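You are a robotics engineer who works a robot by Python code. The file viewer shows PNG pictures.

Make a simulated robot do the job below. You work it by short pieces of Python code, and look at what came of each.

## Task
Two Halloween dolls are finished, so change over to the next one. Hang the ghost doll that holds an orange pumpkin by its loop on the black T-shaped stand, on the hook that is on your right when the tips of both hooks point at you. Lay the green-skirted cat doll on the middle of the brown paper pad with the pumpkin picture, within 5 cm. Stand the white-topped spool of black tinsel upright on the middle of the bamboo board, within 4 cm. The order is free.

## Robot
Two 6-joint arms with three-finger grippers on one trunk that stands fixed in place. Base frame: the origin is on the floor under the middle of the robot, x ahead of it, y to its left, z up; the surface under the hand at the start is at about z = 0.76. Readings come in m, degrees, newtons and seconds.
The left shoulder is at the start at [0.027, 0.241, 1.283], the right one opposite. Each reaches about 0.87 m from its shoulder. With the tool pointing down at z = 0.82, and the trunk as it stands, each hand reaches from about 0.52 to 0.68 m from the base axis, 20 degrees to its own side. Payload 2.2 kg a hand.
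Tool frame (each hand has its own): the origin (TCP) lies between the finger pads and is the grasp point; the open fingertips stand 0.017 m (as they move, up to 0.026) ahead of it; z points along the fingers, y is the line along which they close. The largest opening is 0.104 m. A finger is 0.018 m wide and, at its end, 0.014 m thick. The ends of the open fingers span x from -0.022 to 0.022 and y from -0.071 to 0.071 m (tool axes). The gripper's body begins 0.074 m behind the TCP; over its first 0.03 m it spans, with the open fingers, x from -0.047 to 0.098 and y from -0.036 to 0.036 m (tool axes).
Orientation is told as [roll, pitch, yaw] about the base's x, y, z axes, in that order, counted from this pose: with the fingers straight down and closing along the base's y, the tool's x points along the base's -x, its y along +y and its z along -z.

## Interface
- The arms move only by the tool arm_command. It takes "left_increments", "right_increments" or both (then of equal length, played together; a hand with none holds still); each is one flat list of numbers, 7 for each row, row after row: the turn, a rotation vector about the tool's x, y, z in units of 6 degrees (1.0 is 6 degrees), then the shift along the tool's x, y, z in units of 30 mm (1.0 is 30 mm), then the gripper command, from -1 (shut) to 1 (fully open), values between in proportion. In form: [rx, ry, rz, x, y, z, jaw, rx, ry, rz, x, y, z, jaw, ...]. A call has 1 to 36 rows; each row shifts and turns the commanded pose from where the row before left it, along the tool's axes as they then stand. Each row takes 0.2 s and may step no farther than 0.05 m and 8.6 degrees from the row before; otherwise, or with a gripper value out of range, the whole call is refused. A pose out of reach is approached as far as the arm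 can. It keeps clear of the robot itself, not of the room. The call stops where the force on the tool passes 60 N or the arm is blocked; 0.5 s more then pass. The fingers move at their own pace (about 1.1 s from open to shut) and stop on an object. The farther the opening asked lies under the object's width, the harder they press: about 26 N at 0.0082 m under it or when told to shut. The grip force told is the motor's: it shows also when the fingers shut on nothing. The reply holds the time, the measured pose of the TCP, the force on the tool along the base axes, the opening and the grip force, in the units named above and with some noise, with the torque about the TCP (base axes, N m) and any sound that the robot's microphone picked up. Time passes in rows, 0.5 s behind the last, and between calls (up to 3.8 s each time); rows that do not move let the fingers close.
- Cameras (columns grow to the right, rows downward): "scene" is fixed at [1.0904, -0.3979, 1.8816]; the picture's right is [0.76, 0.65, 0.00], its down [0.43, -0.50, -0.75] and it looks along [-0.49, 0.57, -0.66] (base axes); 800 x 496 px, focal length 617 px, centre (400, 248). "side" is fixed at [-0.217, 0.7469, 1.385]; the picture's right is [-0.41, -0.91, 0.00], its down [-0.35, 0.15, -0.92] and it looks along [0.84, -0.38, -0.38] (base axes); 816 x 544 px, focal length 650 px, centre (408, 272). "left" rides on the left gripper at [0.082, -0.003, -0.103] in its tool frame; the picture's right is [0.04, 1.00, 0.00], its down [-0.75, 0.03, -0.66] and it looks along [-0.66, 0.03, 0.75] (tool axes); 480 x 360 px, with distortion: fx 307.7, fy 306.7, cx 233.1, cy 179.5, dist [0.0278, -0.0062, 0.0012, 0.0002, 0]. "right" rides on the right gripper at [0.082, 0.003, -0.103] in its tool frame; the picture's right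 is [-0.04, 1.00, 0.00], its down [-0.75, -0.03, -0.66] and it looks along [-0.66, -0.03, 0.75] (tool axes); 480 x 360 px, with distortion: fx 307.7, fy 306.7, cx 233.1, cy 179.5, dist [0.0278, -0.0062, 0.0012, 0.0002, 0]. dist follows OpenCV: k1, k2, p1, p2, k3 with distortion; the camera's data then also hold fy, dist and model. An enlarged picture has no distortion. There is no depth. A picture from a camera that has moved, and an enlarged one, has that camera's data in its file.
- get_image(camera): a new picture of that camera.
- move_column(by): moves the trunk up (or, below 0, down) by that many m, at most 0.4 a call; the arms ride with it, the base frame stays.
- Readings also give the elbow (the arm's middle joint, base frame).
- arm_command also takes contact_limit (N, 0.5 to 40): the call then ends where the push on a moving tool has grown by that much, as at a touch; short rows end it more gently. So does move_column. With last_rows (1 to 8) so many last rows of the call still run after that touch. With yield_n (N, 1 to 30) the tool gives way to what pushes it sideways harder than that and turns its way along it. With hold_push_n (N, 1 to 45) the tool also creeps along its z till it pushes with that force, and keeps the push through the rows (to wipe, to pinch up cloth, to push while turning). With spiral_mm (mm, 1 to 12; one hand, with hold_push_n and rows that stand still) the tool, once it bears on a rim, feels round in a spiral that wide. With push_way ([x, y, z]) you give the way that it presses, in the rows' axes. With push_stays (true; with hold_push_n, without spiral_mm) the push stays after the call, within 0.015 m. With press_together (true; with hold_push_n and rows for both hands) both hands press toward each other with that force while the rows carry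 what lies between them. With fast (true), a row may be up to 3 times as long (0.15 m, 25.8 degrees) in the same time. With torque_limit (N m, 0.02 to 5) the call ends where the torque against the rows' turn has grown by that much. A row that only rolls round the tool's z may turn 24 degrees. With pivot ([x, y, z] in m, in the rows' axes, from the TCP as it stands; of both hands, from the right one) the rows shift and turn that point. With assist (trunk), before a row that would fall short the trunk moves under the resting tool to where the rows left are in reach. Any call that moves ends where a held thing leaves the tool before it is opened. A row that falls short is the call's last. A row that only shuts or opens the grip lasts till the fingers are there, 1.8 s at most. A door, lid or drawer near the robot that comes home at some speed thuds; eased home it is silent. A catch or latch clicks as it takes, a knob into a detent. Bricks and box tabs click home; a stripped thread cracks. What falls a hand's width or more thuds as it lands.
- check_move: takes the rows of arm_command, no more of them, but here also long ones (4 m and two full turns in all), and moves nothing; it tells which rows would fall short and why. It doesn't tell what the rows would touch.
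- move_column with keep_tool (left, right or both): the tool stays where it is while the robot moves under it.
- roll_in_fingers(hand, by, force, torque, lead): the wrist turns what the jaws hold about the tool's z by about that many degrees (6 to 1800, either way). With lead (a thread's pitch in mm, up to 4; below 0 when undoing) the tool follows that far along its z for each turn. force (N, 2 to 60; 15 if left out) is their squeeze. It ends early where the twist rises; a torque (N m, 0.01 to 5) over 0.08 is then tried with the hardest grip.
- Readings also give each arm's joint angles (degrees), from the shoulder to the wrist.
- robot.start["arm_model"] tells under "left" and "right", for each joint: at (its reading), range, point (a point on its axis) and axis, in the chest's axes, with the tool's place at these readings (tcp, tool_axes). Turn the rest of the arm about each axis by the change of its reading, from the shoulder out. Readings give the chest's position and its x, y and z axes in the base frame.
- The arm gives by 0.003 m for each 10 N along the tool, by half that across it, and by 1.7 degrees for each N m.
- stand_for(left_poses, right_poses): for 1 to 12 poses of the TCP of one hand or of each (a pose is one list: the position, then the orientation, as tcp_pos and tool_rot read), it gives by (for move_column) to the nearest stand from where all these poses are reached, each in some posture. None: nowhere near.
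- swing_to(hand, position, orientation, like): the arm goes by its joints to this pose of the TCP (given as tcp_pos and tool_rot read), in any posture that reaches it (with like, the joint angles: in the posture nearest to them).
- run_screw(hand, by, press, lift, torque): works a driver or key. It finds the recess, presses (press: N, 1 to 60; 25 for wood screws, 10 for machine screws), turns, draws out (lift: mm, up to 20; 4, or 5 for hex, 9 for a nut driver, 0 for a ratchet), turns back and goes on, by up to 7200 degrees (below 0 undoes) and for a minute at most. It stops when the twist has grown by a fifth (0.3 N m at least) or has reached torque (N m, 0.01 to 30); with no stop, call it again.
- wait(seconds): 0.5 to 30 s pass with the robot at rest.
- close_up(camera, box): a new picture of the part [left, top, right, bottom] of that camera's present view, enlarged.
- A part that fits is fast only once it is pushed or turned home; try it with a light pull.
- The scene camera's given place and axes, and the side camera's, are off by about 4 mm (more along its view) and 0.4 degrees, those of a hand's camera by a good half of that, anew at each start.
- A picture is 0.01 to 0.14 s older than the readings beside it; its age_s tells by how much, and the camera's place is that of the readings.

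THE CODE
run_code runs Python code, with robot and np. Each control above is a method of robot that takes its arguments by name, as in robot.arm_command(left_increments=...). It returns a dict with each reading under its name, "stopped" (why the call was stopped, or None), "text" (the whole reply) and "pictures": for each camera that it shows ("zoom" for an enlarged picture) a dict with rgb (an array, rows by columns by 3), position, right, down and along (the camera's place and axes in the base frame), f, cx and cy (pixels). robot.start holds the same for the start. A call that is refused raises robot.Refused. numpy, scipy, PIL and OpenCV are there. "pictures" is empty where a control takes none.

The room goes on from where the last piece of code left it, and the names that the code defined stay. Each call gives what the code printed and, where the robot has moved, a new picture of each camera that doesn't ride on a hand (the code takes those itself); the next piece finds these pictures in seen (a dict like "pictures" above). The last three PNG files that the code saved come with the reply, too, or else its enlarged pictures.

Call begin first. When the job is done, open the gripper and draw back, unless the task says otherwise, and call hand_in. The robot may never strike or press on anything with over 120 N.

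Request:
begin()

```text
The code runs in /workdir/runs/start0.
clock: 0.0
left_tcp_pos: [0.3692, 0.42, 1.2022]
left_tool_rot: [0.0, -0.1, 0.1]
left_ft_force: [-0.1, 0.2, -0.4]
left_moment: [0.0, -0.02, 0.0]
left_finger_gap: 0.104
left_finger_force: 0.0
left_joint angles: [-3.0, 131.7, 0.0, 114.6, 127.5, -69.5, 19.4]
left_elbow: [0.0782, 0.4991, 1.5075]
right_tcp_pos: [0.6284, 0.0002, 1.2025]
right_tool_rot: [0.0, 0.0, 0.1]
right_ft_force: [-0.5, -0.2, -0.5]
right_moment: [0.06, 0.0, 0.0]
right_finger_gap: 0.1041
right_finger_force: 0.0
right_joint angles: [101.9, -21.4, 0.0, 3.9, 3.9, -103.6, 22.0]
right_elbow: [0.335, -0.1159, 1.368]
trunk travel left (down, up): [-0.475, 0.267]
chest position: [0.0065, 0.0003, 1.2829]
chest axes: [[0.9996, 0.0, -0.0268], [0.0, 1.0, -0.0002], [0.0268, 0.0002, 0.9996]]
at 0 s; pictures: scene, side
```

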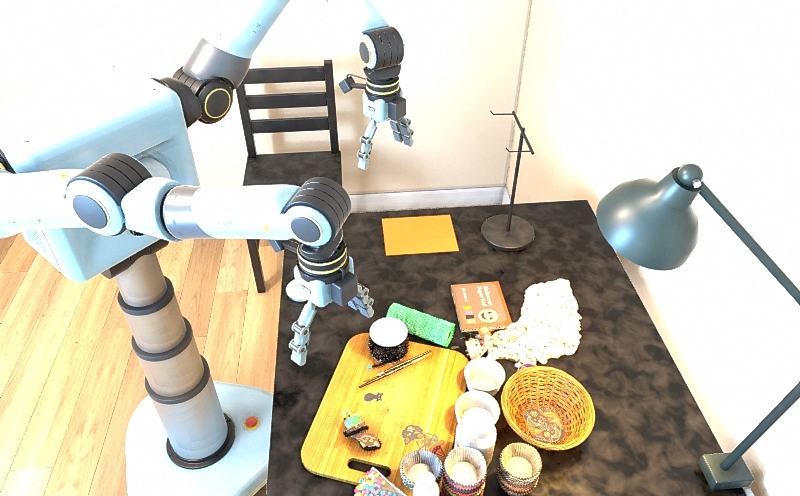

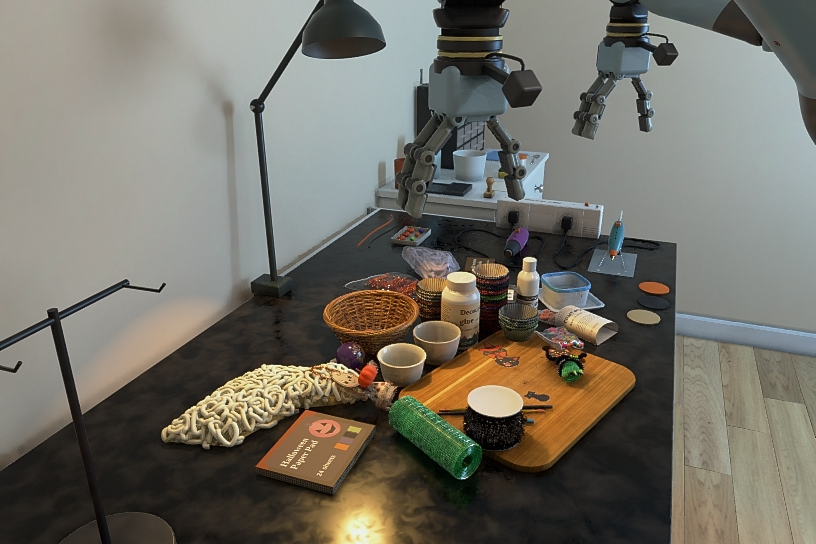

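```python
from PIL import Image
import json
print(robot.start.keys())
print(robot.start['arm_model'])
def sv(p,name):
    Image.fromarray(p['rgb']).save(name)
r=robot.close_up(camera='scene',box=[290,260,610,496]); sv(r['pictures']['zoom'],'a.png')
r=robot.close_up(camera='side',box=[240,300,660,544]); sv(r['pictures']['zoom'],'b.png')
r=robot.get_image(camera='right'); sv(r['pictures']['right'],'c.png')
print({k:v for k,v in r['pictures']['right'].items() if k!='rgb'})
```

```text
dict_keys(['stopped', 'text', 'clock', 'left_tcp_pos', 'left_tool_rot', 'left_ft_force', 'left_moment', 'left_finger_gap', 'left_finger_force', 'left_joint angles', 'left_elbow', 'right_tcp_pos', 'right_tool_rot', 'right_ft_force', 'right_moment', 'right_finger_gap', 'right_finger_force', 'right_joint angles', 'right_elbow', 'trunk travel left (down, up)', 'chest position', 'chest axes', 'pictures', 'arm_model'])
{'left': {'at': [-3.05, 131.75, 0.0, 114.55, 127.48, -69.53, 19.39], 'range': [[-66.0, 170.0], [-23.0, 147.0], [0.0, 0.0], [2.0, 144.0], [-164.0, 164.0], [-115.0, 115.0], [-172.0, 172.0]], 'point': [[0.0195, 0.1699, 0.0003], [0.0195, 0.2409, 0.0003], [0.0231, 0.3177, 0.0688], [0.0619, 0.4969, 0.227], [0.1661, 0.4861, 0.2118], [0.3586, 0.4193, 0.1419], [0.3602, 0.4193, 0.087]], 'axis': [[0.0, -1.0, -0.0002], [0.9986, 0.0, -0.0527], [0.0, 0.0, 0.0], [-0.0393, 0.666, -0.7449], [-0.8937, 0.3099, 0.3243], [-0.3307, -0.9437, -0.0094], [-0.0285, 0.0, 0.9996]], 'slides': [False, False, False, False, False, False, False], 'tcp': [0.3647, 0.4193, -0.0701], 'tool_axes': [[-0.9996, -0.0012, -0.0285], [-0.0012, 1.0, 0.0], [0.0285, 0.0, -0.9996]]}, 'right': {'at': [101.94, -21.39, 0.0, 3.85, 3.9, -103.55, 22.0], 'range': [[-66.0, 170.0], [-23.0, 147.0], [0.0, 0.0], [2.0, 144.0], [-164.0, 164.0], [-115.0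, 115.0], [-172.0, 172.0]], 'point': [[0.0195, -0.1705, 0.0002], [0.0195, -0.2415, 0.0002], [0.1133, -0.2039, 0.0201], [0.3258, -0.1163, 0.0962], [0.4246, -0.0787, 0.0931], [0.6174, -0.0003, 0.1488], [0.6189, -0.0003, 0.0938]], 'axis': [[0.0, -1.0, -0.0002], [0.2074, 0.0002, -0.9783], [0.0, 0.0, 0.0], [0.3569, -0.9311, 0.0754], [0.8949, 0.3639, 0.2584], [0.3742, -0.9273, 0.0098], [0.0267, 0.0002, -0.9996]], 'slides': [False, False, False, False, False, False, False], 'tcp': [0.6231, -0.0002, -0.0633], 'tool_axes': [[-0.9996, 0.0002, -0.0267], [0.0002, 1.0, 0.0002], [0.0267, 0.0002, -0.9996]]}}
{'position': array([0.5489, 0.0023, 1.3053]), 'right': array([ 0.0406,  0.9992, -0.0015]), 'down': array([ 0.7541, -0.0296,  0.6561]), 'along': array([ 0.6555, -0.0278, -0.7546]), 'f': 307.7, 'cx': 233.1, 'cy': 179.5, 'fy': 306.7, 'dist': array([ 0.0278, -0.0062,  0.0012,  0.0002,  0.    ]), 'model': 'radial', 'age_s': 0.048}
at 0 s; pictures: a.png, b.png, c.png
```

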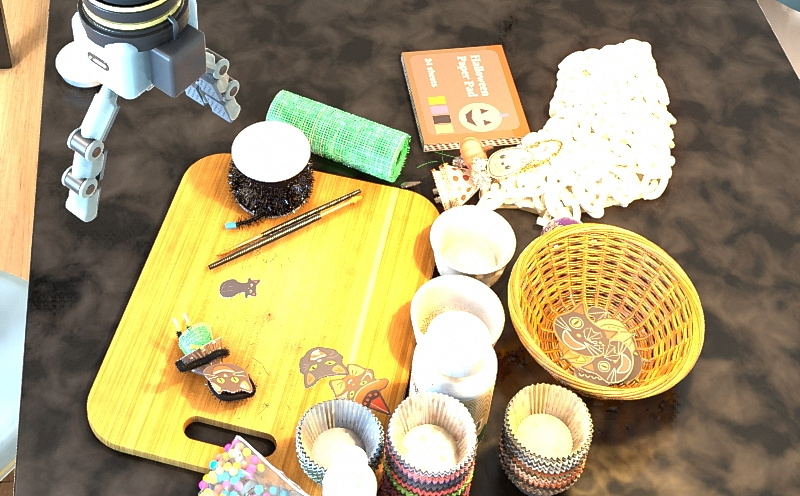

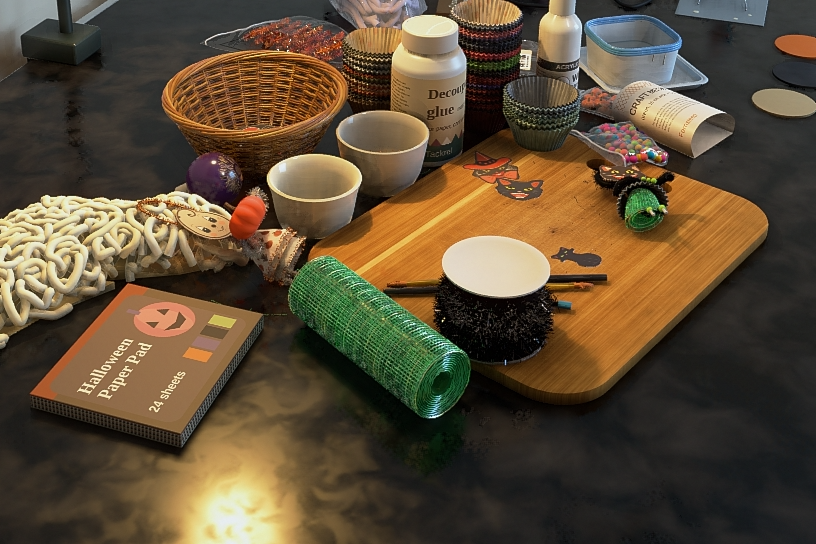

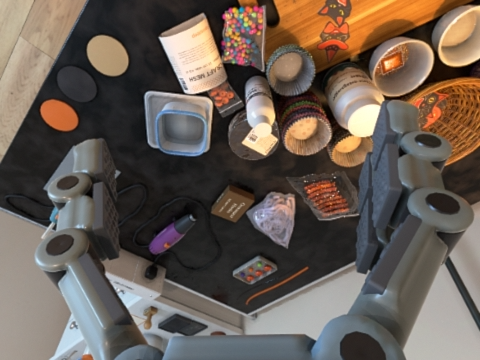

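```python
import cv2
from scipy.spatial.transform import Rotation as Rot
CAM={}
def ray(p,u,v):
    if 'dist' in p and p.get('dist') is not None and np.any(p['dist']):
        K=np.array([[p['f'],0,p['cx']],[0,p.get('fy',p['f']),p['cy']],[0,0,1]])
        xy=cv2.undistortPoints(np.array([[[u,v]]],float),K,np.array(p['dist']))[0,0]
    else:
        xy=[(u-p['cx'])/p['f'],(v-p['cy'])/p.get('fy',p['f'])]
    d=np.array(p['right'])*xy[0]+np.array(p['down'])*xy[1]+np.array(p['along'])
    return np.array(p['position'],float),d/np.linalg.norm(d)
def onz(p,u,v,z):
    o,d=ray(p,u,v); return o+d*(z-o[2])/d[2]
def tri(*obs):
    A=np.zeros((3,3));b=np.zeros(3);R=[]
    for p,u,v in obs:
        o,d=ray(p,u,v);M=np.eye(3)-np.outer(d,d);A+=M;b+=M@o;R.append((o,M))
    x=np.linalg.solve(A,b)
    return x,[round(float(np.linalg.norm(M@(x-o))),4) for o,M in R]
def proj(p,X):
    d=np.array(X,float)-np.array(p['position'])
    c=np.array([d@np.array(p['right']),d@np.array(p['down']),d@np.array(p['along'])])
    if 'dist' in p and p.get('dist') is not None and np.any(p['dist']):
        K=np.array([[p['f'],0,p['cx']],[0,p.get('fy',p['f']),p['cy']],[0,0,1]])
        return cv2.projectPoints(c.reshape(1,3),np.zeros(3),np.zeros(3),K,np.array(p['dist']))[0][0,0]
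    return np.array([p['cx']+p['f']*c[0]/c[2],p['cy']+p.get('fy',p['f'])*c[1]/c[2]])
def zoom(cam,box,name):
    p=robot.close_up(camera=cam,box=box)['pictures']['zoom']; sv(p,name+'.png'); CAM[name]=p; return p
def img(cam,name):
    p=robot.get_image(camera=cam)['pictures'][cam]; sv(p,name+'.png'); CAM[name]=p; return p
np.set_printoptions(precision=4,suppress=True)
zoom('scene',[445,300,565,374],'g_sc')
zoom('side',[295,335,415,415],'g_si')
zoom('scene',[440,95,600,260],'st_sc')
for k in CAM: print(k,{a:b for a,b in CAM[k].items() if a!='rgb'},CAM[k]['rgb'].shape)
```

```text
g_sc {'position': array([ 1.0904, -0.3979,  1.8816]), 'right': array([0.7634, 0.6459, 0.    ]), 'down': array([ 0.426 , -0.5035, -0.7516]), 'along': array([-0.4855,  0.5738, -0.6596]), 'f': 4112.3, 'cx': -300.0, 'cy': -345.3, 'age_s': 0.089} (496, 800, 3)
g_si {'position': array([-0.217 ,  0.7469,  1.385 ]), 'right': array([-0.4061, -0.9138,  0.    ]), 'down': array([-0.348 ,  0.1547, -0.9246]), 'along': array([ 0.845 , -0.3755, -0.3809]), 'f': 4418.1, 'cx': 768.4, 'cy': -428.4, 'age_s': 0.065} (544, 816, 3)
st_sc {'position': array([ 1.0904, -0.3979,  1.8816]), 'right': array([0.7634, 0.6459, 0.    ]), 'down': array([ 0.426 , -0.5035, -0.7516]), 'along': array([-0.4855,  0.5738, -0.6596]), 'f': 1854.3, 'cx': 39.3, 'cy': 459.9, 'age_s': 0.089} (496, 800, 3)
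at 0 s; pictures: g_sc.png, g_si.png, st_sc.png
```

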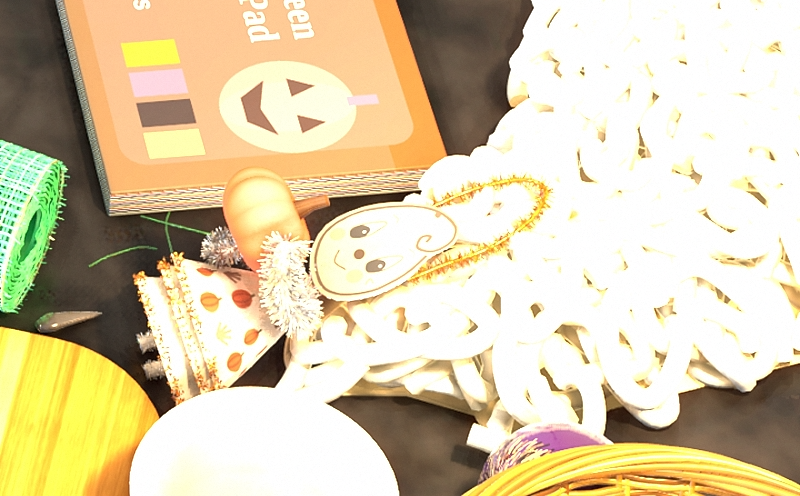

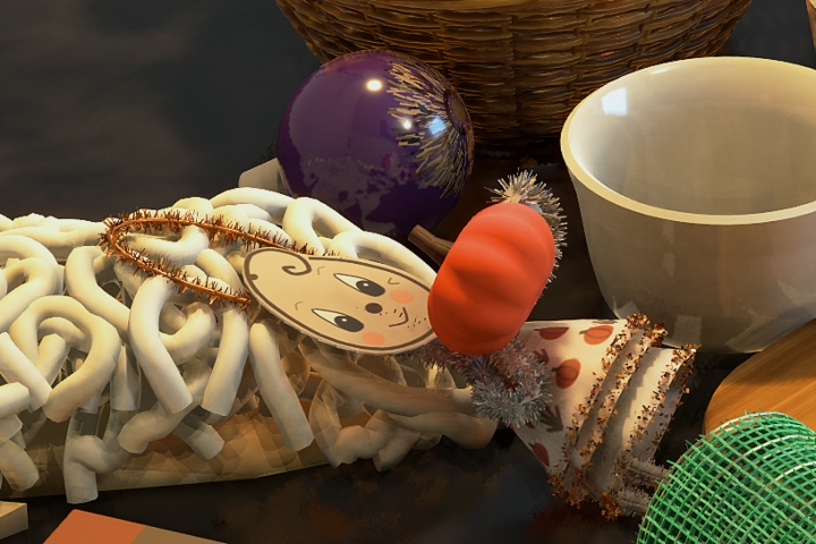

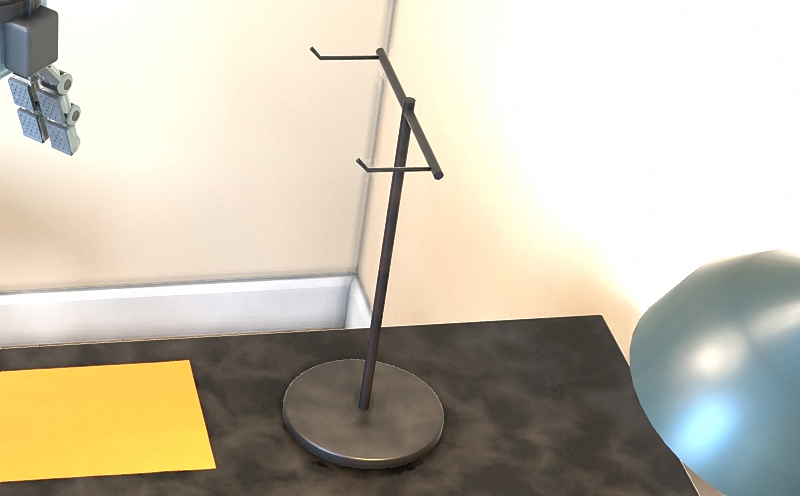

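```python
zoom('side',[0,260,180,400],'st_si')
zoom('scene',[325,390,405,470],'cat_sc')
zoom('side',[530,320,610,400],'cat_si')
S=robot.start['pictures']['scene']; D=robot.start['pictures']['side']
print('spool top',tri((S,388.5,331.5),(D,495,401)))
print('ghost nose',tri((CAM['g_sc'],359,254),(CAM['g_si'],374,309)))
print('loop tip',tri((CAM['g_sc'],547,192),(CAM['g_si'],113,235)))
print('pumpkin',tri((CAM['g_sc'],262,215),(CAM['g_si'],492,278)))
print('pad pumpkin',tri((CAM['g_sc'],288,106),(D,324.5,428)))
```

```text
spool top (array([0.4844, 0.2866, 0.833 ]), [0.0053, 0.0053])
ghost nose (array([0.6705, 0.4533, 0.8044]), [0.0049, 0.0049])
loop tip (array([0.709 , 0.5076, 0.8173]), [0.0046, 0.0046])
pumpkin (array([0.6434, 0.432 , 0.823 ]), [0.0051, 0.0051])
pad pumpkin (array([0.6006, 0.5197, 0.7746]), [0.0058, 0.0058])
at 0 s; pictures: st_si.png, cat_sc.png, cat_si.png
```

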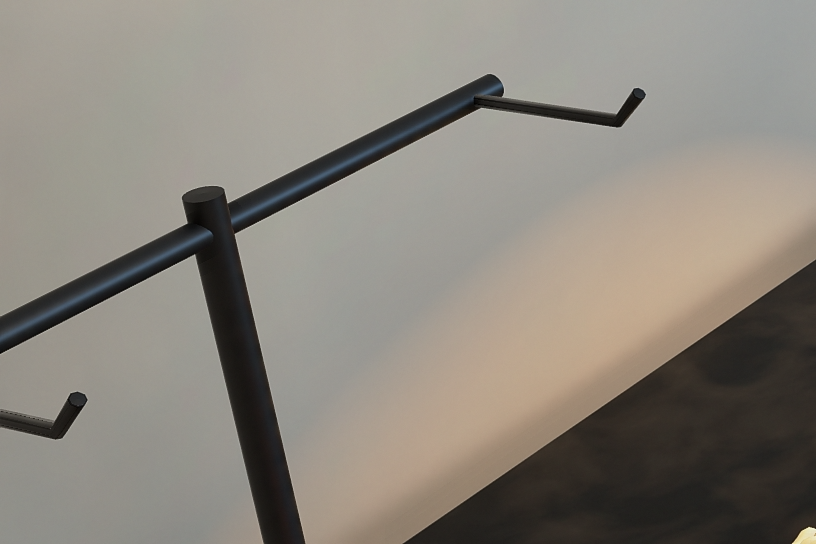

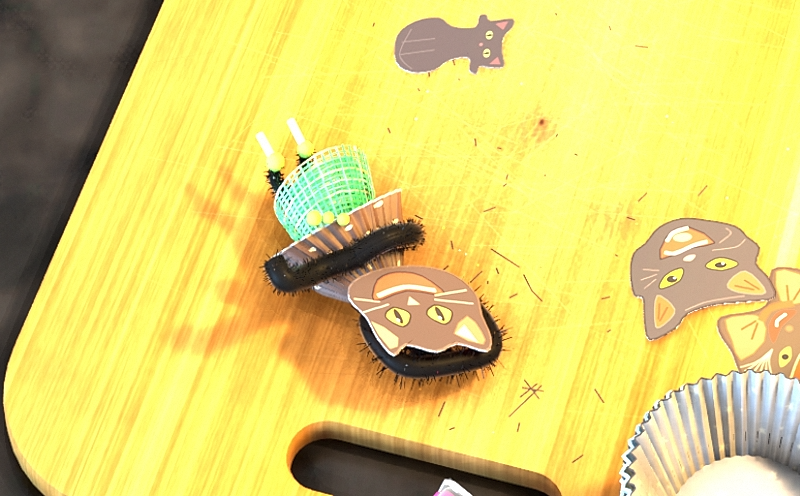

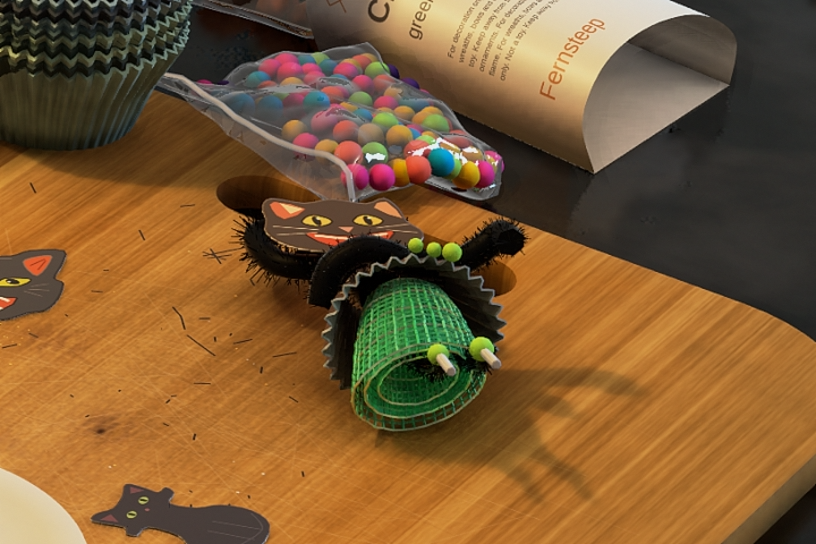

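```python
a,b=CAM['st_sc'],CAM['st_si']
print('post top',tri((a,410,100),(b,204,193)))
print('near hook tip',tri((a,358,160),(b,639,93)))
print('near hook bend',tri((a,367,170),(b,619,121)))
print('near hook root',tri((a,432,169),(b,480,101)))
print('near bar end',tri((a,439,176),(b,495,85)))
print('far hook tip',tri((a,312,49),(b,78,399)))
print('far hook bend',tri((a,320,57),(b,58,432)))
print('base',onz(a,364,408,0.77))
a,b=CAM['cat_sc'],CAM['cat_si']
print('cat foot1',tri((a,272,161),(b,482,347)))
print('cat foot2',tri((a,305,150),(b,437,354)))
print('cat bead',tri((a,329,217),(b,433,250)))
print('cat eye',tri((a,398,316),(b,369,221)),tri((a,438,314),(b,316,222)))
print('cat sticker',tri((a,487,45),(b,140,503)))
for nm,uv in dict(pad1=(451,285),pad2=(499,281),pad3=(511,322),pad4=(461,330)).items(): print(nm,onz(S,*uv,0.775))
for nm,uv in dict(pad1=(256,466),pad2=(305,410),pad3=(376,426),pad4=(334,487)).items(): print(nm,onz(D,*uv,0.775))
for uv in [(296,470),(352,330),(470,353),(440,497)]: print('board',onz(S,*uv,0.775))
for uv in [(640,378),(538,476),(390,395)]: print('board',onz(D,*uv,0.775))
img('left','l0')
```

```text
post top (array([0.4565, 0.8295, 1.1006]), [0.0057, 0.0057])
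near hook tip (array([0.4758, 0.722 , 1.102 ]), [0.0059, 0.0059])
near hook bend (array([0.4815, 0.7281, 1.0922]), [0.0059, 0.0059])
near hook root (array([0.5185, 0.764 , 1.0904]), [0.0051, 0.0051])
near bar end (array([0.528 , 0.7592, 1.0905]), [0.0055, 0.0055])
far hook tip (array([0.3481, 0.8475, 1.102 ]), [0.0064, 0.0064])
far hook bend (array([0.3529, 0.8538, 1.093 ]), [0.006, 0.006])
base [0.4572 0.8224 0.77  ]
cat foot1 (array([0.5452, 0.0782, 0.8014]), [0.0041, 0.0041])
cat foot2 (array([0.5495, 0.0889, 0.7996]), [0.004, 0.004])
cat bead (array([0.5778, 0.0706, 0.8106]), [0.0035, 0.0035])
cat eye (array([0.6134, 0.0634, 0.7992]), [0.0032, 0.0032]) (array([0.6218, 0.0736, 0.7967]), [0.0037, 0.0037])
cat sticker (array([0.5552, 0.1718, 0.7735]), [0.0042, 0.0042])
pad1 [0.4672 0.5396 0.775 ]
pad2 [0.5525 0.6308 0.775 ]
pad3 [0.652  0.5314 0.775 ]
pad4 [0.5756 0.4337 0.775 ]
pad1 [0.5593 0.6396 0.775 ]
pad2 [0.6658 0.5379 0.775 ]
pad3 [0.5785 0.4482 0.775 ]
pad4 [0.4722 0.5513 0.775 ]
board [ 0.5421 -0.0604  0.775 ]
board [0.379  0.2674 0.775 ]
board [0.6318 0.3909 0.775 ]
board [0.787 0.076 0.775]
board [ 0.5209 -0.0292  0.775 ]
board [0.3778 0.2836 0.775 ]
board [0.6502 0.3948 0.775 ]
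at 0 s; pictures: l0.png
```

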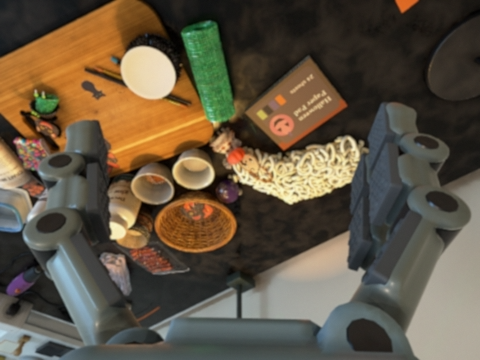

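```python
R0=np.diag([-1.,1,-1])
def rpy2R(r): return Rot.from_euler('xyz',r,degrees=True).as_matrix()@R0
def R2rpy(R): return Rot.from_matrix(R@R0).as_euler('xyz',degrees=True)
ST=dict(robot.start)
JAW={'left':1.0,'right':1.0}
def upd(r):
    for k,v in r.items():
        if k not in('pictures',): ST[k]=v
    return r
def pose(h): return np.array(ST[h+'_tcp_pos'],float),rpy2R(ST[h+'_tool_rot'])
def rows_between(p0,Ra,p1,Rb,jaw,step=0.03,astep=6.0,n=None):
    rv=Rot.from_matrix(Ra.T@Rb).as_rotvec()
    if n is None: n=max(1,int(np.ceil(np.linalg.norm(p1-p0)/step-1e-9)),int(np.ceil(np.degrees(np.linalg.norm(rv))/astep-1e-9)))
    out=[];R=Ra.copy()
    for i in range(n):
        d=R.T@((p1-p0)/n)
        out.append(list(np.degrees(rv)/n/6)+list(d/0.03)+[jaw])
        R=R@Rot.from_rotvec(rv/n).as_matrix()
    return out
def flat(rows): return [float(x) for r in rows for x in r]
def show(h):
    print(h,'pos',ST[h+'_tcp_pos'],'rot',ST[h+'_tool_rot'],'F',ST[h+'_ft_force'],'M',ST[h+'_moment'],'gap',ST[h+'_finger_gap'],'gf',ST[h+'_finger_force'],'q',ST[h+'_joint angles'],'elb',ST[h+'_elbow'],'stop',ST.get('stopped'))
def asR(rot): 
    rot=np.array(rot,float); return rot if rot.shape==(3,3) else rpy2R(rot)
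def path_rows(h,wps,step=0.03,astep=6.0,jaw=None):
    p,R=pose(h); rows=[]
    j=JAW[h] if jaw is None else jaw
    for (p1,r1) in wps:
        p1=p if p1 is None else np.array(p1,float); R1=R if r1 is None else asR(r1)
        rows+=rows_between(p,R,p1,R1,j,step,astep); p,R=p1,R1
    return rows
def check(h,wps,**k):
    rows=path_rows(h,wps,**k)
    if len(rows)>36: rows=path_rows(h,wps,step=0.1,astep=20)
    r=robot.check_move(**{h+'_increments':flat(rows)}); print(r['text']); return r
def go(h,wps,step=0.03,astep=6.0,jaw=None,quiet=False,**k):
    rows=path_rows(h,wps,step,astep,jaw)
    if jaw is not None: JAW[h]=jaw
    for i in range(0,len(rows),36):
        r=upd(robot.arm_command(**{h+'_increments':flat(rows[i:i+36])},**k))
        if r['stopped']: print('STOPPED',r['stopped']); break
    if 'sound' in r['text'] or 'short' in r['text']: print(r['text'])
    if not quiet: show(h)
    return r
def grip(h,j,n=1,**k):
    JAW[h]=j
    r=upd(robot.arm_command(**{h+'_increments':flat([[0,0,0,0,0,0,j]]*n)},**k)); show(h)
    if 'sound' in r['text']: print(r['text'])
    return r
def gap2j(g): return g/0.104*2-1
print('lamp top',tri((S,686,178),(D,338,-5)))
print('lamp rim ctr',tri((S,645,232),(D,343,43)))
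print('lamp base',tri((S,726,470),(D,272,283)))
for poses in ([[0.63,0.42,0.79,0,0,55]],[[0.58,0.07,0.79,0,0,0]],[[0.484,0.287,0.80,0,0,0]],[[0.566,0.54,0.80,0,0,30]],[[0.48,0.73,1.0,0,-90,45]],[[0.48,0.73,1.0,0,-75,45]]):
    print(poses,robot.stand_for(left_poses=poses)['text'])
```

```text
lamp top (array([0.9412, 0.3668, 1.4039]), [0.0049, 0.0049])
lamp rim ctr (array([0.92  , 0.3593, 1.3168]), [0.0081, 0.0081])
lamp base (array([1.1758, 0.4709, 0.7851]), [0.003, 0.003])
[[0.63, 0.42, 0.79, 0, 0, 55]] by: -0.2
[[0.58, 0.07, 0.79, 0, 0, 0]] by: None
[[0.484, 0.287, 0.8, 0, 0, 0]] by: 0.0
[[0.566, 0.54, 0.8, 0, 0, 30]] by: -0.4
[[0.48, 0.73, 1.0, 0, -90, 45]] by: 0.0
[[0.48, 0.73, 1.0, 0, -75, 45]] by: 0.0
at 0 s; pictures: scene, side
```

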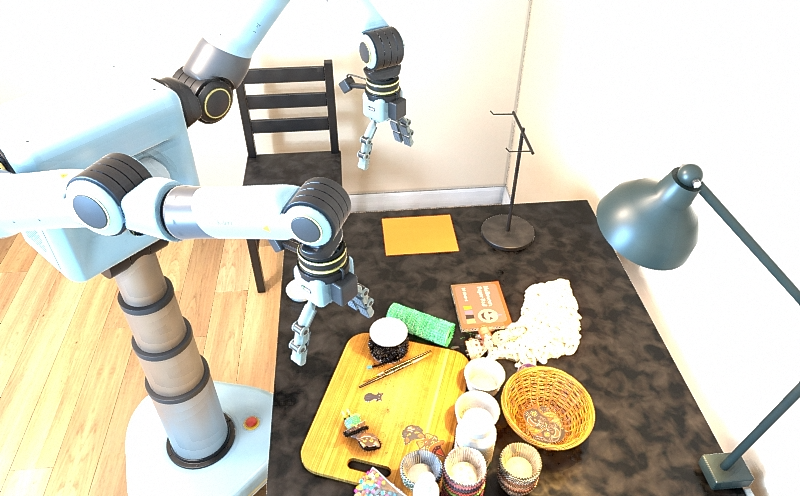

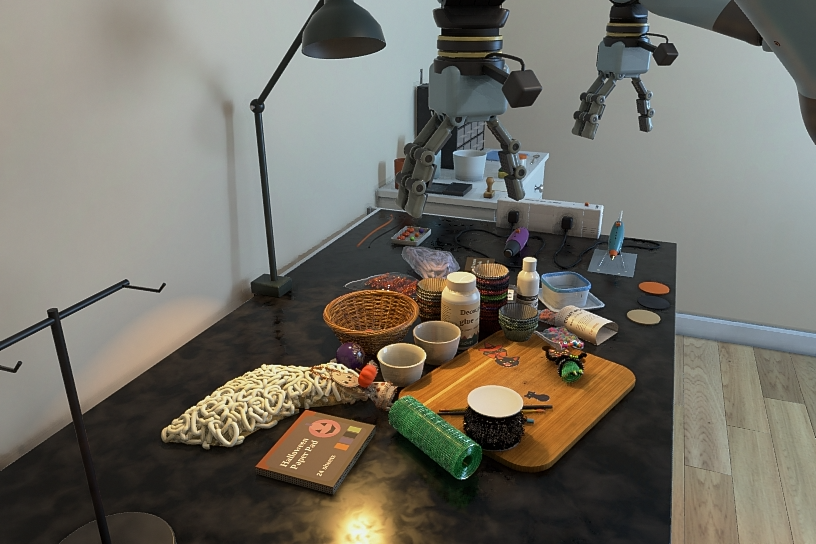

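```python
from scipy.optimize import least_squares
AM=robot.start['arm_model']
def chest(dz=0):
    return np.array(ST['chest position'])+[0,0,dz],np.array(ST['chest axes']).T
def fk(h,q,dz=0,pts=False):
    m=AM[h];R=np.eye(3);t=np.zeros(3);P=[]
    for i in range(7):
        a=np.array(m['axis'][i]);c=np.array(m['point'][i])
        P.append(R@c+t)
        if np.linalg.norm(a)<0.5: continue
        Ri=Rot.from_rotvec(a/np.linalg.norm(a)*np.radians(q[i]-m['at'][i])).as_matrix()
        t=t+R@(c-Ri@c);R=R@Ri
    cp,cR=chest(dz)
    p=cR@(R@np.array(m['tcp'])+t)+cp;Rt=cR@R@np.array(m['tool_axes']).T
    if pts: return p,Rt,[cR@x+cp for x in P]
    return p,Rt
IDX=[0,1,3,4,5,6]
def ik(h,p,R,q0,dz=0):
    rg=np.array(AM[h]['range'])[IDX]
    def full(x):
        q=np.zeros(7);q[IDX]=x;return q
    def f(x):
        pp,RR=fk(h,full(x),dz)
        return np.r_[(pp-p),0.2*Rot.from_matrix(RR@R.T).as_rotvec()]
    x0=np.clip(np.array(q0,float)[IDX],rg[:,0]+0.01,rg[:,1]-0.01)
    s=least_squares(f,x0,bounds=(rg[:,0],rg[:,1]),x_scale=50,max_nfev=60)
    return full(s.x),np.linalg.norm(s.fun)
def iks(h,p,rot,dz=0,n=14):
    rg=np.array(AM[h]['range']);rs=np.random.RandomState(0);out=[]
    for i in range(n):
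        q0=rs.uniform(rg[:,0],rg[:,1]) if i else ST[h+'_joint angles']
        q,e=ik(h,np.array(p,float),asR(rot),q0,dz)
        if e<0.002 and not any(np.abs(q-o).max()<3 for o in out): out.append(q)
    return out
for h in('left','right'):
    p,R,P=fk(h,ST[h+'_joint angles'],pts=True);print(p,R2rpy(R),np.array(P))
import time
t=time.time()
for h,p,rot in [('left',[0.63,0.42,0.79],[0,0,55]),('left',[0.58,0.07,0.79],[0,0,0]),('right',[0.58,0.07,0.79],[0,0,0]),('left',[0.566,0.54,0.80],[0,0,30]),('left',[0.48,0.73,1.0],[0,-90,45]),('left',[0.58,0.17,0.81],[0,0,0])]:
    for dz in(0,-0.2,-0.35):
        print(h,p,rot,dz,[np.round(q).astype(int).tolist() for q in iks(h,p,rot,dz,n=8)])
print(time.time()-t)
```

```text
[0.3691 0.4192 1.2029] [-0.0911 -0.1361  0.0528] [[0.026  0.1702 1.2826]
 [0.026  0.2412 1.2826]
 [0.0314 0.3181 1.3509]
 [0.0742 0.4974 1.5079]
 [0.178  0.4866 1.4899]
 [0.3685 0.4196 1.415 ]
 [0.3687 0.4195 1.3601]]
[0.6275 0.0002 1.2028] [-0.0027  0.0455  0.0017] [[ 0.026  -0.1702  1.2826]
 [ 0.026  -0.2412  1.2826]
 [ 0.1203 -0.2036  1.2999]
 [ 0.3348 -0.1159  1.3701]
 [ 0.4335 -0.0783  1.3644]
 [ 0.6276  0.0001  1.4149]
 [ 0.6276  0.0001  1.3599]]
left [0.63, 0.42, 0.79] [0, 0, 55] 0 []
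left [0.63, 0.42, 0.79] [0, 0, 55] -0.2 [[62, 18, 0, 44, 9, -105, 42]]
left [0.63, 0.42, 0.79] [0, 0, 55] -0.35 []
left [0.58, 0.07, 0.79] [0, 0, 0] 0 [[46, -16, 0, 38, -12, -83, 13]]
left [0.58, 0.07, 0.79] [0, 0, 0] -0.2 []
left [0.58, 0.07, 0.79] [0, 0, 0] -0.35 []
right [0.58, 0.07, 0.79] [0, 0, 0] 0 []
right [0.58, 0.07, 0.79] [0, 0, 0] -0.2 []
right [0.58, 0.07, 0.79] [0, 0, 0] -0.35 []
left [0.566, 0.54, 0.8] [0, 0, 30] 0 []
left [0.566, 0.54, 0.8] [0, 0, 30] -0.2 [[56, 32, 0, 51, -161, 109, -170], [56, 32, 0, 51, 19, -109, 10]]
left [0.566, 0.54, 0.8] [0, 0, 30] -0.35 []
left [0.48, 0.73, 1.0] [0, -90, 45] 0 [[-7, 55, 0, 83, -49, -40, 109], [-7, 55, 0, 83, 131, 40, -71]]
left [0.48, 0.73, 1.0] [0, -90, 45] -0.2 []
left [0.48, 0.73, 1.0] [0, -90, 45] -0.35 []
left [0.58, 0.17, 0.81] [0, 0, 0] 0 [[40, -7, 0, 54, -6, -93, 4]]
left [0.58, 0.17, 0.81] [0, 0, 0] -0.2 []
left [0.58, 0.17, 0.81] [0, 0, 0] -0.35 []
19.535284519195557
at 0 s; pictures: none, as the robot has not moved
```

```python
check('right',[([0.45,-0.35,1.25],[0,0,0])])
print([np.round(q).astype(int).tolist() for q in iks('right',[0.42,-0.38,1.22],[0,0,0],0,n=5)])
check('left',[([0.50,0.40,1.0],[0,0,30])])
```

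```text
right hand would fall short: row 1, 2, 3, 4, 5, 6, 7, 8, 9, 10, 11, 12, 13, 14 (row 1: joint 3 at its end (1 is at the shoulder); short by 0.026 m and 0.0 degrees; no clear posture reaches the last pose from here; it does with the tool turned by [30.0, 0.0, 0.0] degrees about the base axes; with assist the robot looks for a place from which the rows are in reach)
[]
left hand would fall short: row 7, 8, 9 (row 7: joint 2 at its end (1 is at the shoulder); short by 0.026 m and 3.0 degrees; the last pose is in reach with the trunk moved by 0.1 m; with assist the robot looks for a place from which the rows are in reach)
at 0 s; pictures: scene, side
```

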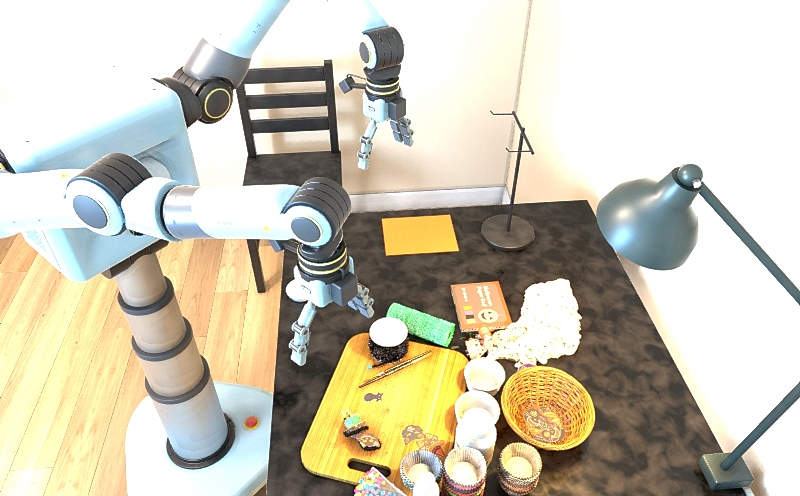

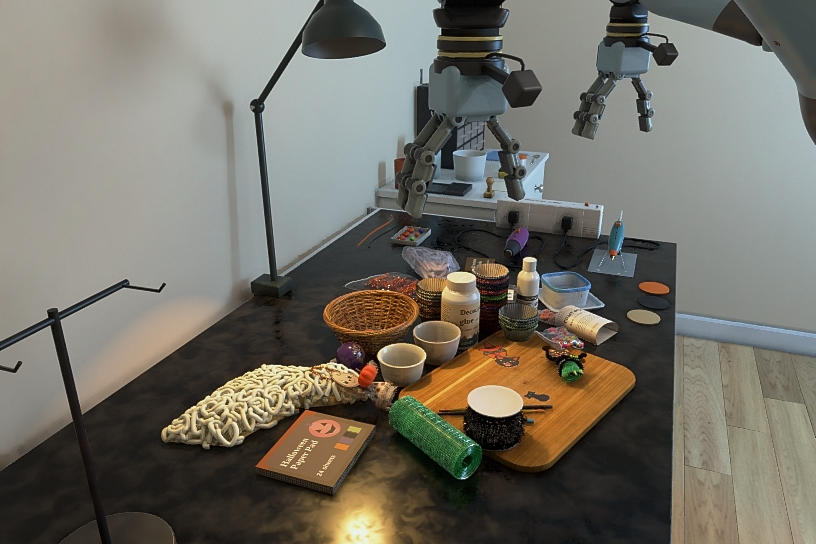

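```python
try:
    r=upd(robot.swing_to(hand='right',position=[0.37,-0.42,1.2],orientation=[0,0,0])); print(r['text'])
except robot.Refused as e: print('refused',e)
```

```text
clock: 5.8
left_tcp_pos: [0.3693, 0.4199, 1.2024]
left_tool_rot: [0.0, -0.1, 0.1]
left_ft_force: [0.4, 0.2, -0.9]
left_moment: [0.02, 0.02, 0.02]
left_finger_gap: 0.104
left_finger_force: 0.1
left_joint angles: [-3.0, 131.8, 0.0, 114.5, 127.6, -69.6, 19.3]
left_elbow: [0.0782, 0.4991, 1.5075]
right_tcp_pos: [0.3695, -0.42, 1.2003]
right_tool_rot: [0.0, 0.0, -0.2]
right_ft_force: [0.4, 0.1, 0.8]
right_moment: [0.01, 0.0, 0.0]
right_finger_gap: 0.1041
right_finger_force: 0.0
right_joint angles: [-3.2, 131.4, 0.0, 114.6, 127.1, -69.5, 19.7]
right_elbow: [0.0776, -0.4996, 1.5065]
trunk travel left (down, up): [-0.475, 0.267]
chest position: [0.0066, 0.0002, 1.2825]
chest axes: [[0.9996, 0.0, -0.027], [0.0, 1.0, -0.0002], [0.027, 0.0002, 0.9996]]
at 6 s; pictures: scene, side
```

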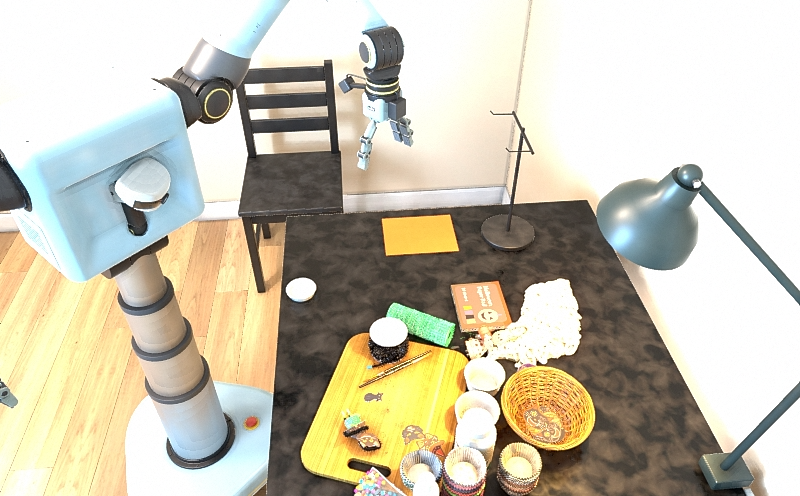

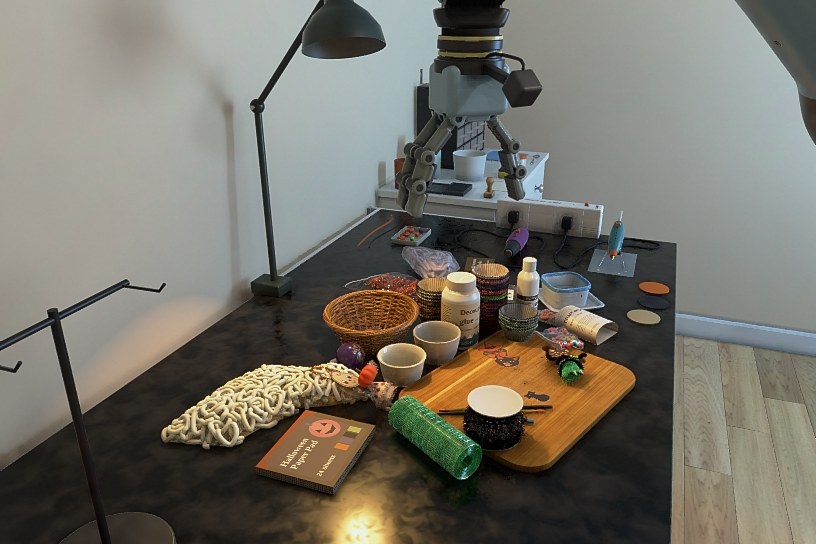

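```python
def rot(a,t):
    a=a/np.linalg.norm(a);K=np.array([[0,-a[2],a[1]],[a[2],0,-a[0]],[-a[1],a[0],0]]);return np.eye(3)+np.sin(t)*K+(1-np.cos(t))*K@K
def sp1(w,u,v):
    u=u-w*(w@u);v=v-w*(w@v);return np.arctan2(w@np.cross(u,v),u@v)
def sp2(w1,w2,u,v):
    c=w1@w2;al=(c*(w2@u)-w1@v)/(c*c-1);be=(c*(w1@v)-w2@u)/(c*c-1);n=np.cross(w1,w2)
    g2=(u@u-al*al-be*be-2*al*be*c)/(n@n)
    if g2<0: return []
    return [(sp1(w1,z,v),sp1(w2,u,z)) for z in(al*w1+be*w2+s*np.sqrt(g2)*n for s in(1,-1))]
def aik(h,p,R,dz=0,lim=True):
    m=AM[h];A=[np.array(a)/max(np.linalg.norm(a),1e-9) for a in m['axis']];P=[np.array(x) for x in m['point']];at=np.array(m['at']);rg=np.array(m['range'])
    cp,cR=chest(dz);p=cR.T@(np.array(p,float)-cp);R=cR.T@asR(R)
    T0=np.array(m['tool_axes']).T;Rd=R@T0.T
    W=p+Rd@(P[5]-np.array(m['tcp']));sh=P[1];dl=np.linalg.norm(W-sh)
    u=P[5]-P[3];v=sh-P[3];w=A[3];up=u-w*(w@u);vp=v-w*(w@v);d2=dl*dl-(w@(u-v))**2
    c=(up@up+vp@vp-d2)/(2*np.linalg.norm(up)*np.linalg.norm(vp))
    if abs(c)>1: return []
    t0=sp1(w,u,v);out=[]
    for t4 in(t0+np.arccos(c),t0-np.arccos(c)):
        R4=rot(w,t4);W4=P[3]+R4@u-sh
        for t1,t2 in sp2(A[0],A[1],W4,W-sh):
            Rw=(rot(A[0],t1)@rot(A[1],t2)@R4).T@Rd
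            for t5,t6 in sp2(A[4],A[5],A[6],Rw@A[6]):
                R7=(rot(A[4],t5)@rot(A[5],t6)).T@Rw;x=np.cross(A[6],[0,1,0.]);t7=sp1(A[6],x,R7@x)
                q=at+np.degrees([t1,t2,0,t4,t5,t6,t7]);mid=rg.mean(1);q=(q-mid+180)%360-180+mid
                mg=np.minimum(q-rg[:,0],rg[:,1]-q)[IDX].min()
                if mg>0 or not lim: out.append((q,mg))
    return out
def lst(h,p,R,dz=0): return [(np.round(q).astype(int).tolist(),int(m)) for q,m in aik(h,p,R,dz)]
print(lst('left',ST['left_tcp_pos'],ST['left_tool_rot']))
for h,p,r_ in [('left',[0.63,0.42,0.79],[0,0,55]),('left',[0.63,0.42,0.92],[0,0,55]),('left',[0.63,0.42,0.79],[0,-15,55]),('left',[0.63,0.42,0.92],[0,-15,55]),('left',[0.58,0.07,0.79],[0,0,0]),('left',[0.58,0.07,0.92],[0,0,0]),('left',[0.566,0.54,0.80],[0,0,30]),('left',[0.48,0.73,1.0],[0,-90,45]),('left',[0.41,0.66,1.0],[0,-90,45]),('left',[0.58,0.17,0.81],[0,0,0])]:
    print(h,p,r_)
    for dz in(0.1,0,-0.05,-0.1,-0.15,-0.2,-0.3):
        print('   ',dz,lst(h,p,r_,dz))
```

```text
[([-3, 132, 0, 115, 127, -70, 19], 15), ([-3, 132, 0, 115, -53, 70, -161], 11)]
left [0.63, 0.42, 0.79] [0, 0, 55]
    0.1 []
    0 []
    -0.05 []
    -0.1 [([61, 16, 0, 28, 8, -89, 41], 26)]
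    -0.15 [([60, 17, 0, 39, 9, -98, 42], 16)]
    -0.2 [([62, 18, 0, 44, 9, -105, 42], 9)]
    -0.3 []
left [0.63, 0.42, 0.92] [0, 0, 55]
    0.1 []
    0 [([60, 17, 0, 35, 9, -95, 41], 20)]
    -0.05 [([61, 17, 0, 42, 9, -103, 42], 12)]
    -0.1 [([64, 18, 0, 46, 9, -109, 42], 5)]
    -0.15 [([68, 18, 0, 47, 8, -114, 42], 0)]
    -0.2 []
    -0.3 []
left [0.63, 0.42, 0.79] [0, -15, 55]
    0.1 []
    0 [([51, 12, 0, 29, -3, -68, 47], 26)]
    -0.05 [([47, 13, 0, 45, -2, -80, 47], 34)]
    -0.1 [([47, 14, 0, 53, -1, -89, 46], 25)]
    -0.15 [([49, 15, 0, 59, -1, -97, 45], 18)]
    -0.2 [([52, 15, 0, 63, -1, -103, 44], 11)]
    -0.3 [([60, 15, 0, 66, -2, -114, 41], 0)]
left [0.63, 0.42, 0.92] [0, -15, 55]
    0.1 [([48, 13, 0, 40, -2, -76, 47], 35)]
    0 [([48, 14, 0, 57, -1, -94, 45], 21)]
    -0.05 [([50, 15, 0, 62, -1, -101, 44], 14)]
    -0.1 [([54, 15, 0, 65, -1, -107, 43], 7)]
    -0.15 [([58, 15, 0, 66, -2, -112, 42], 2)]
    -0.2 []
    -0.3 []
left [0.58, 0.07, 0.79] [0, 0, 0]
    0.1 []
    0 [([46, -16, 0, 38, -12, -84, 13], 6)]
    -0.05 [([44, -17, 0, 50, -13, -94, 11], 5)]
    -0.1 [([44, -19, 0, 58, -14, -102, 10], 4)]
    -0.15 [([47, -19, 0, 63, -14, -109, 9], 3)]
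    -0.2 []
    -0.3 []
left [0.58, 0.07, 0.92] [0, 0, 0]
    0.1 [([44, -17, 0, 46, -12, -90, 12], 5)]
    0 [([46, -19, 0, 61, -14, -107, 9], 3)]
    -0.05 [([48, -20, 0, 65, -15, -113, 9], 1)]
    -0.1 []
    -0.15 []
    -0.2 []
    -0.3 []
left [0.566, 0.54, 0.8] [0, 0, 30]
    0.1 []
    0 []
    -0.05 [([54, 28, 0, 28, 17, -84, 5], 26)]
    -0.1 [([52, 30, 0, 41, 19, -95, 8], 20)]
    -0.15 [([53, 31, 0, 48, 19, -102, 9], 12), ([53, 31, 0, 48, -161, 102, -171], 1)]
    -0.2 [([56, 32, 0, 51, 19, -109, 10], 6), ([56, 32, 0, 51, -161, 109, -170], 1)]
    -0.3 []
left [0.48, 0.73, 1.0] [0, -90, 45]
    0.1 [([2, 41, 0, 63, -79, -32, 128], 44), ([2, 41, 0, 63, 101, 32, -52], 61)]
    0 [([-7, 55, 0, 83, -49, -41, 109], 59), ([-7, 55, 0, 83, 131, 41, -71], 32)]
    -0.05 [([-61, 115, 0, 90, -16, -70, 160], 5), ([-61, 115, 0, 90, 164, 71, -20], 0), ([-11, 65, 0, 90, -38, -46, 108], 54), ([-11, 65, 0, 90, 142, 46, -72], 21)]
    -0.1 [([-40, 101, 0, 95, -22, -63, 139], 26), ([-40, 101, 0, 95, 158, 63, -41], 5), ([-19, 79, 0, 95, -28, -53, 115], 46), ([-19, 79, 0, 95, 152, 53, -65], 11)]
    -0.15 []
    -0.2 []
    -0.3 []
left [0.41, 0.66, 1.0] [0, -90, 45]
    0.1 [([-17, 43, 0, 87, -68, -47, 120], 48), ([-17, 43, 0, 87, 112, 47, -60], 48)]
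    0 [([-29, 65, 0, 104, -45, -62, 118], 36), ([-29, 65, 0, 104, 135, 62, -62], 28)]
    -0.05 []
    -0.1 []
    -0.15 []
    -0.2 []
    -0.3 []
left [0.58, 0.17, 0.81] [0, 0, 0]
    0.1 []
    0 [([40, -7, 0, 54, -6, -93, 4], 15)]
    -0.05 [([41, -8, 0, 62, -6, -102, 4], 13)]
    -0.1 [([42, -8, 0, 68, -7, -109, 3], 5)]
    -0.15 []
    -0.2 []
    -0.3 []
at 6 s; pictures: none, as the robot has not moved
```

```python
tp=[0.59,0.36,0.97];tr=[0,0,55]
s=aik('left',tp,tr);print(lst('left',tp,tr))
q1=s[0][0];q0=np.array(ST['left_joint angles'])
for t in np.linspace(0,1,7):
    p,R,P=fk('left',q0+(q1-q0)*t,pts=True);print(p,R[:,2],P[3],P[5])
try:
    r=upd(robot.swing_to(hand='left',position=tp,orientation=tr,like=[float(x) for x in q1])); print(r['text'])
    img('left','l1')
except robot.Refused as e: print('refused',e)
```

```text
[([49, 14, 0, 67, 10, -114, 49], 0)]
[0.3692 0.4194 1.2031] [ 0.0012 -0.0007 -1.    ] [0.0744 0.4969 1.5079] [0.3689 0.4196 1.4152]
[0.4026 0.5071 1.205 ] [ 0.1991  0.0222 -0.9797] [0.0472 0.559  1.4135] [0.3603 0.5024 1.4128]
[0.4294 0.5784 1.1717] [ 0.3144  0.0548 -0.9477] [0.0525 0.584  1.3035] [0.3626 0.5668 1.3727]
[0.4604 0.6092 1.1075] [ 0.3338  0.068  -0.9401] [0.0913 0.569  1.199 ] [0.3896 0.5948 1.3069]
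[0.5028 0.5817 1.0336] [ 0.271   0.0438 -0.9615] [0.1552 0.5158 1.1192] [0.4452 0.5724 1.2375]
[0.5514 0.4935 0.9798] [ 0.1489  0.0024 -0.9888] [0.2284 0.4306 1.0776] [0.5197 0.493  1.1895]
[0.59   0.36   0.9699] [ 0. -0. -1.] [0.2913 0.3233 1.0782] [0.59   0.3599 1.182 ]
clock: 10.1
left_tcp_pos: [0.5899, 0.3609, 0.9694]
left_tool_rot: [-0.1, 0.2, 55.1]
left_ft_force: [0.0, 0.7, -0.4]
left_moment: [-0.03, 0.04, -0.01]
left_finger_gap: 0.104
left_finger_force: 0.0
left_joint angles: [48.8, 13.9, 0.0, 66.8, 10.5, -114.7, 49.2]
left_elbow: [0.2933, 0.324, 1.079]
right_tcp_pos: [0.3709, -0.419, 1.1997]
right_tool_rot: [0.1, -0.1, -0.2]
right_ft_force: [-0.9, 0.9, 0.2]
right_moment: [-0.02, -0.01, -0.01]
right_finger_gap: 0.1041
right_finger_force: 0.1
right_joint angles: [-3.2, 131.3, 0.0, 114.7, 127.0, -69.4, 19.8]
right_elbow: [0.0751, -0.4997, 1.5054]
trunk travel left (down, up): [-0.475, 0.267]
chest position: [0.0064, -0.0, 1.2824]
chest axes: [[0.9996, 0.0, -0.0269], [0.0, 1.0, 0.0], [0.0269, 0.0, 0.9996]]
at 10 s; pictures: scene, side, l1.png
```

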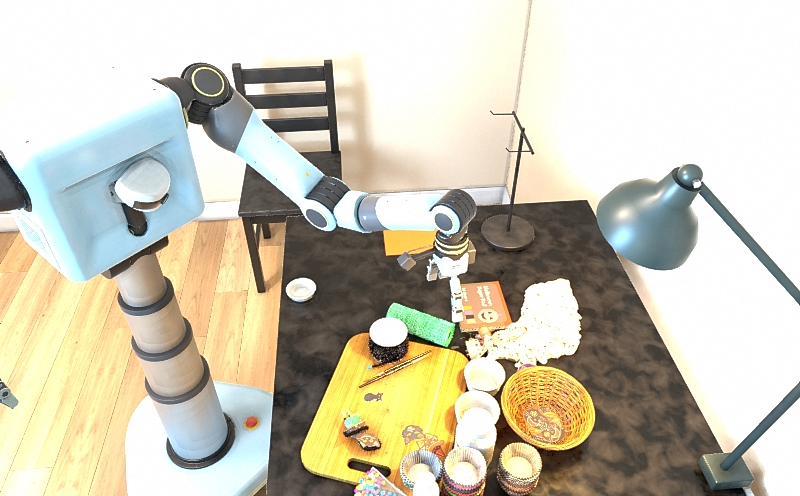

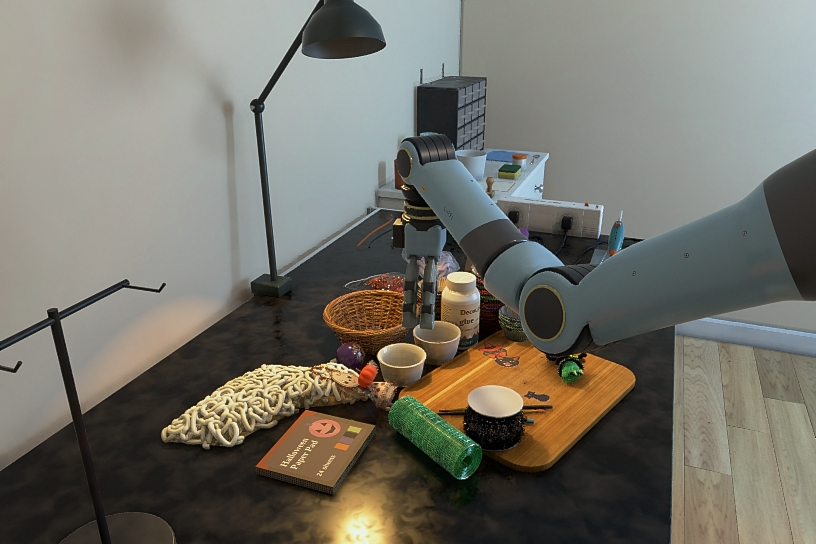

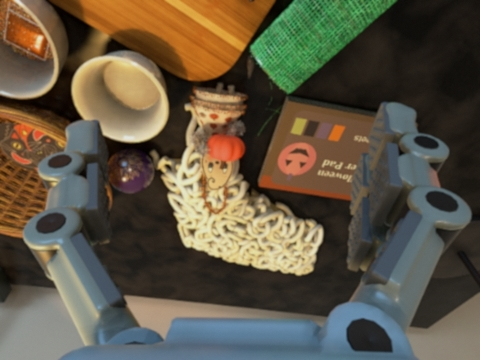

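```python
zoom('left',[120,70,320,220],'l1z')
print(lst('left',[0.655,0.455,0.93],[0,0,55]),lst('left',[0.64,0.44,0.93],[0,0,55]))
check('left',[([0.64,0.44,0.93],[0,0,55])])
```

```text
[] [([69, 18, 0, 20, 7, -88, 38], 18)]
every row is in reach
at 10 s; pictures: scene, side, l1z.png
```

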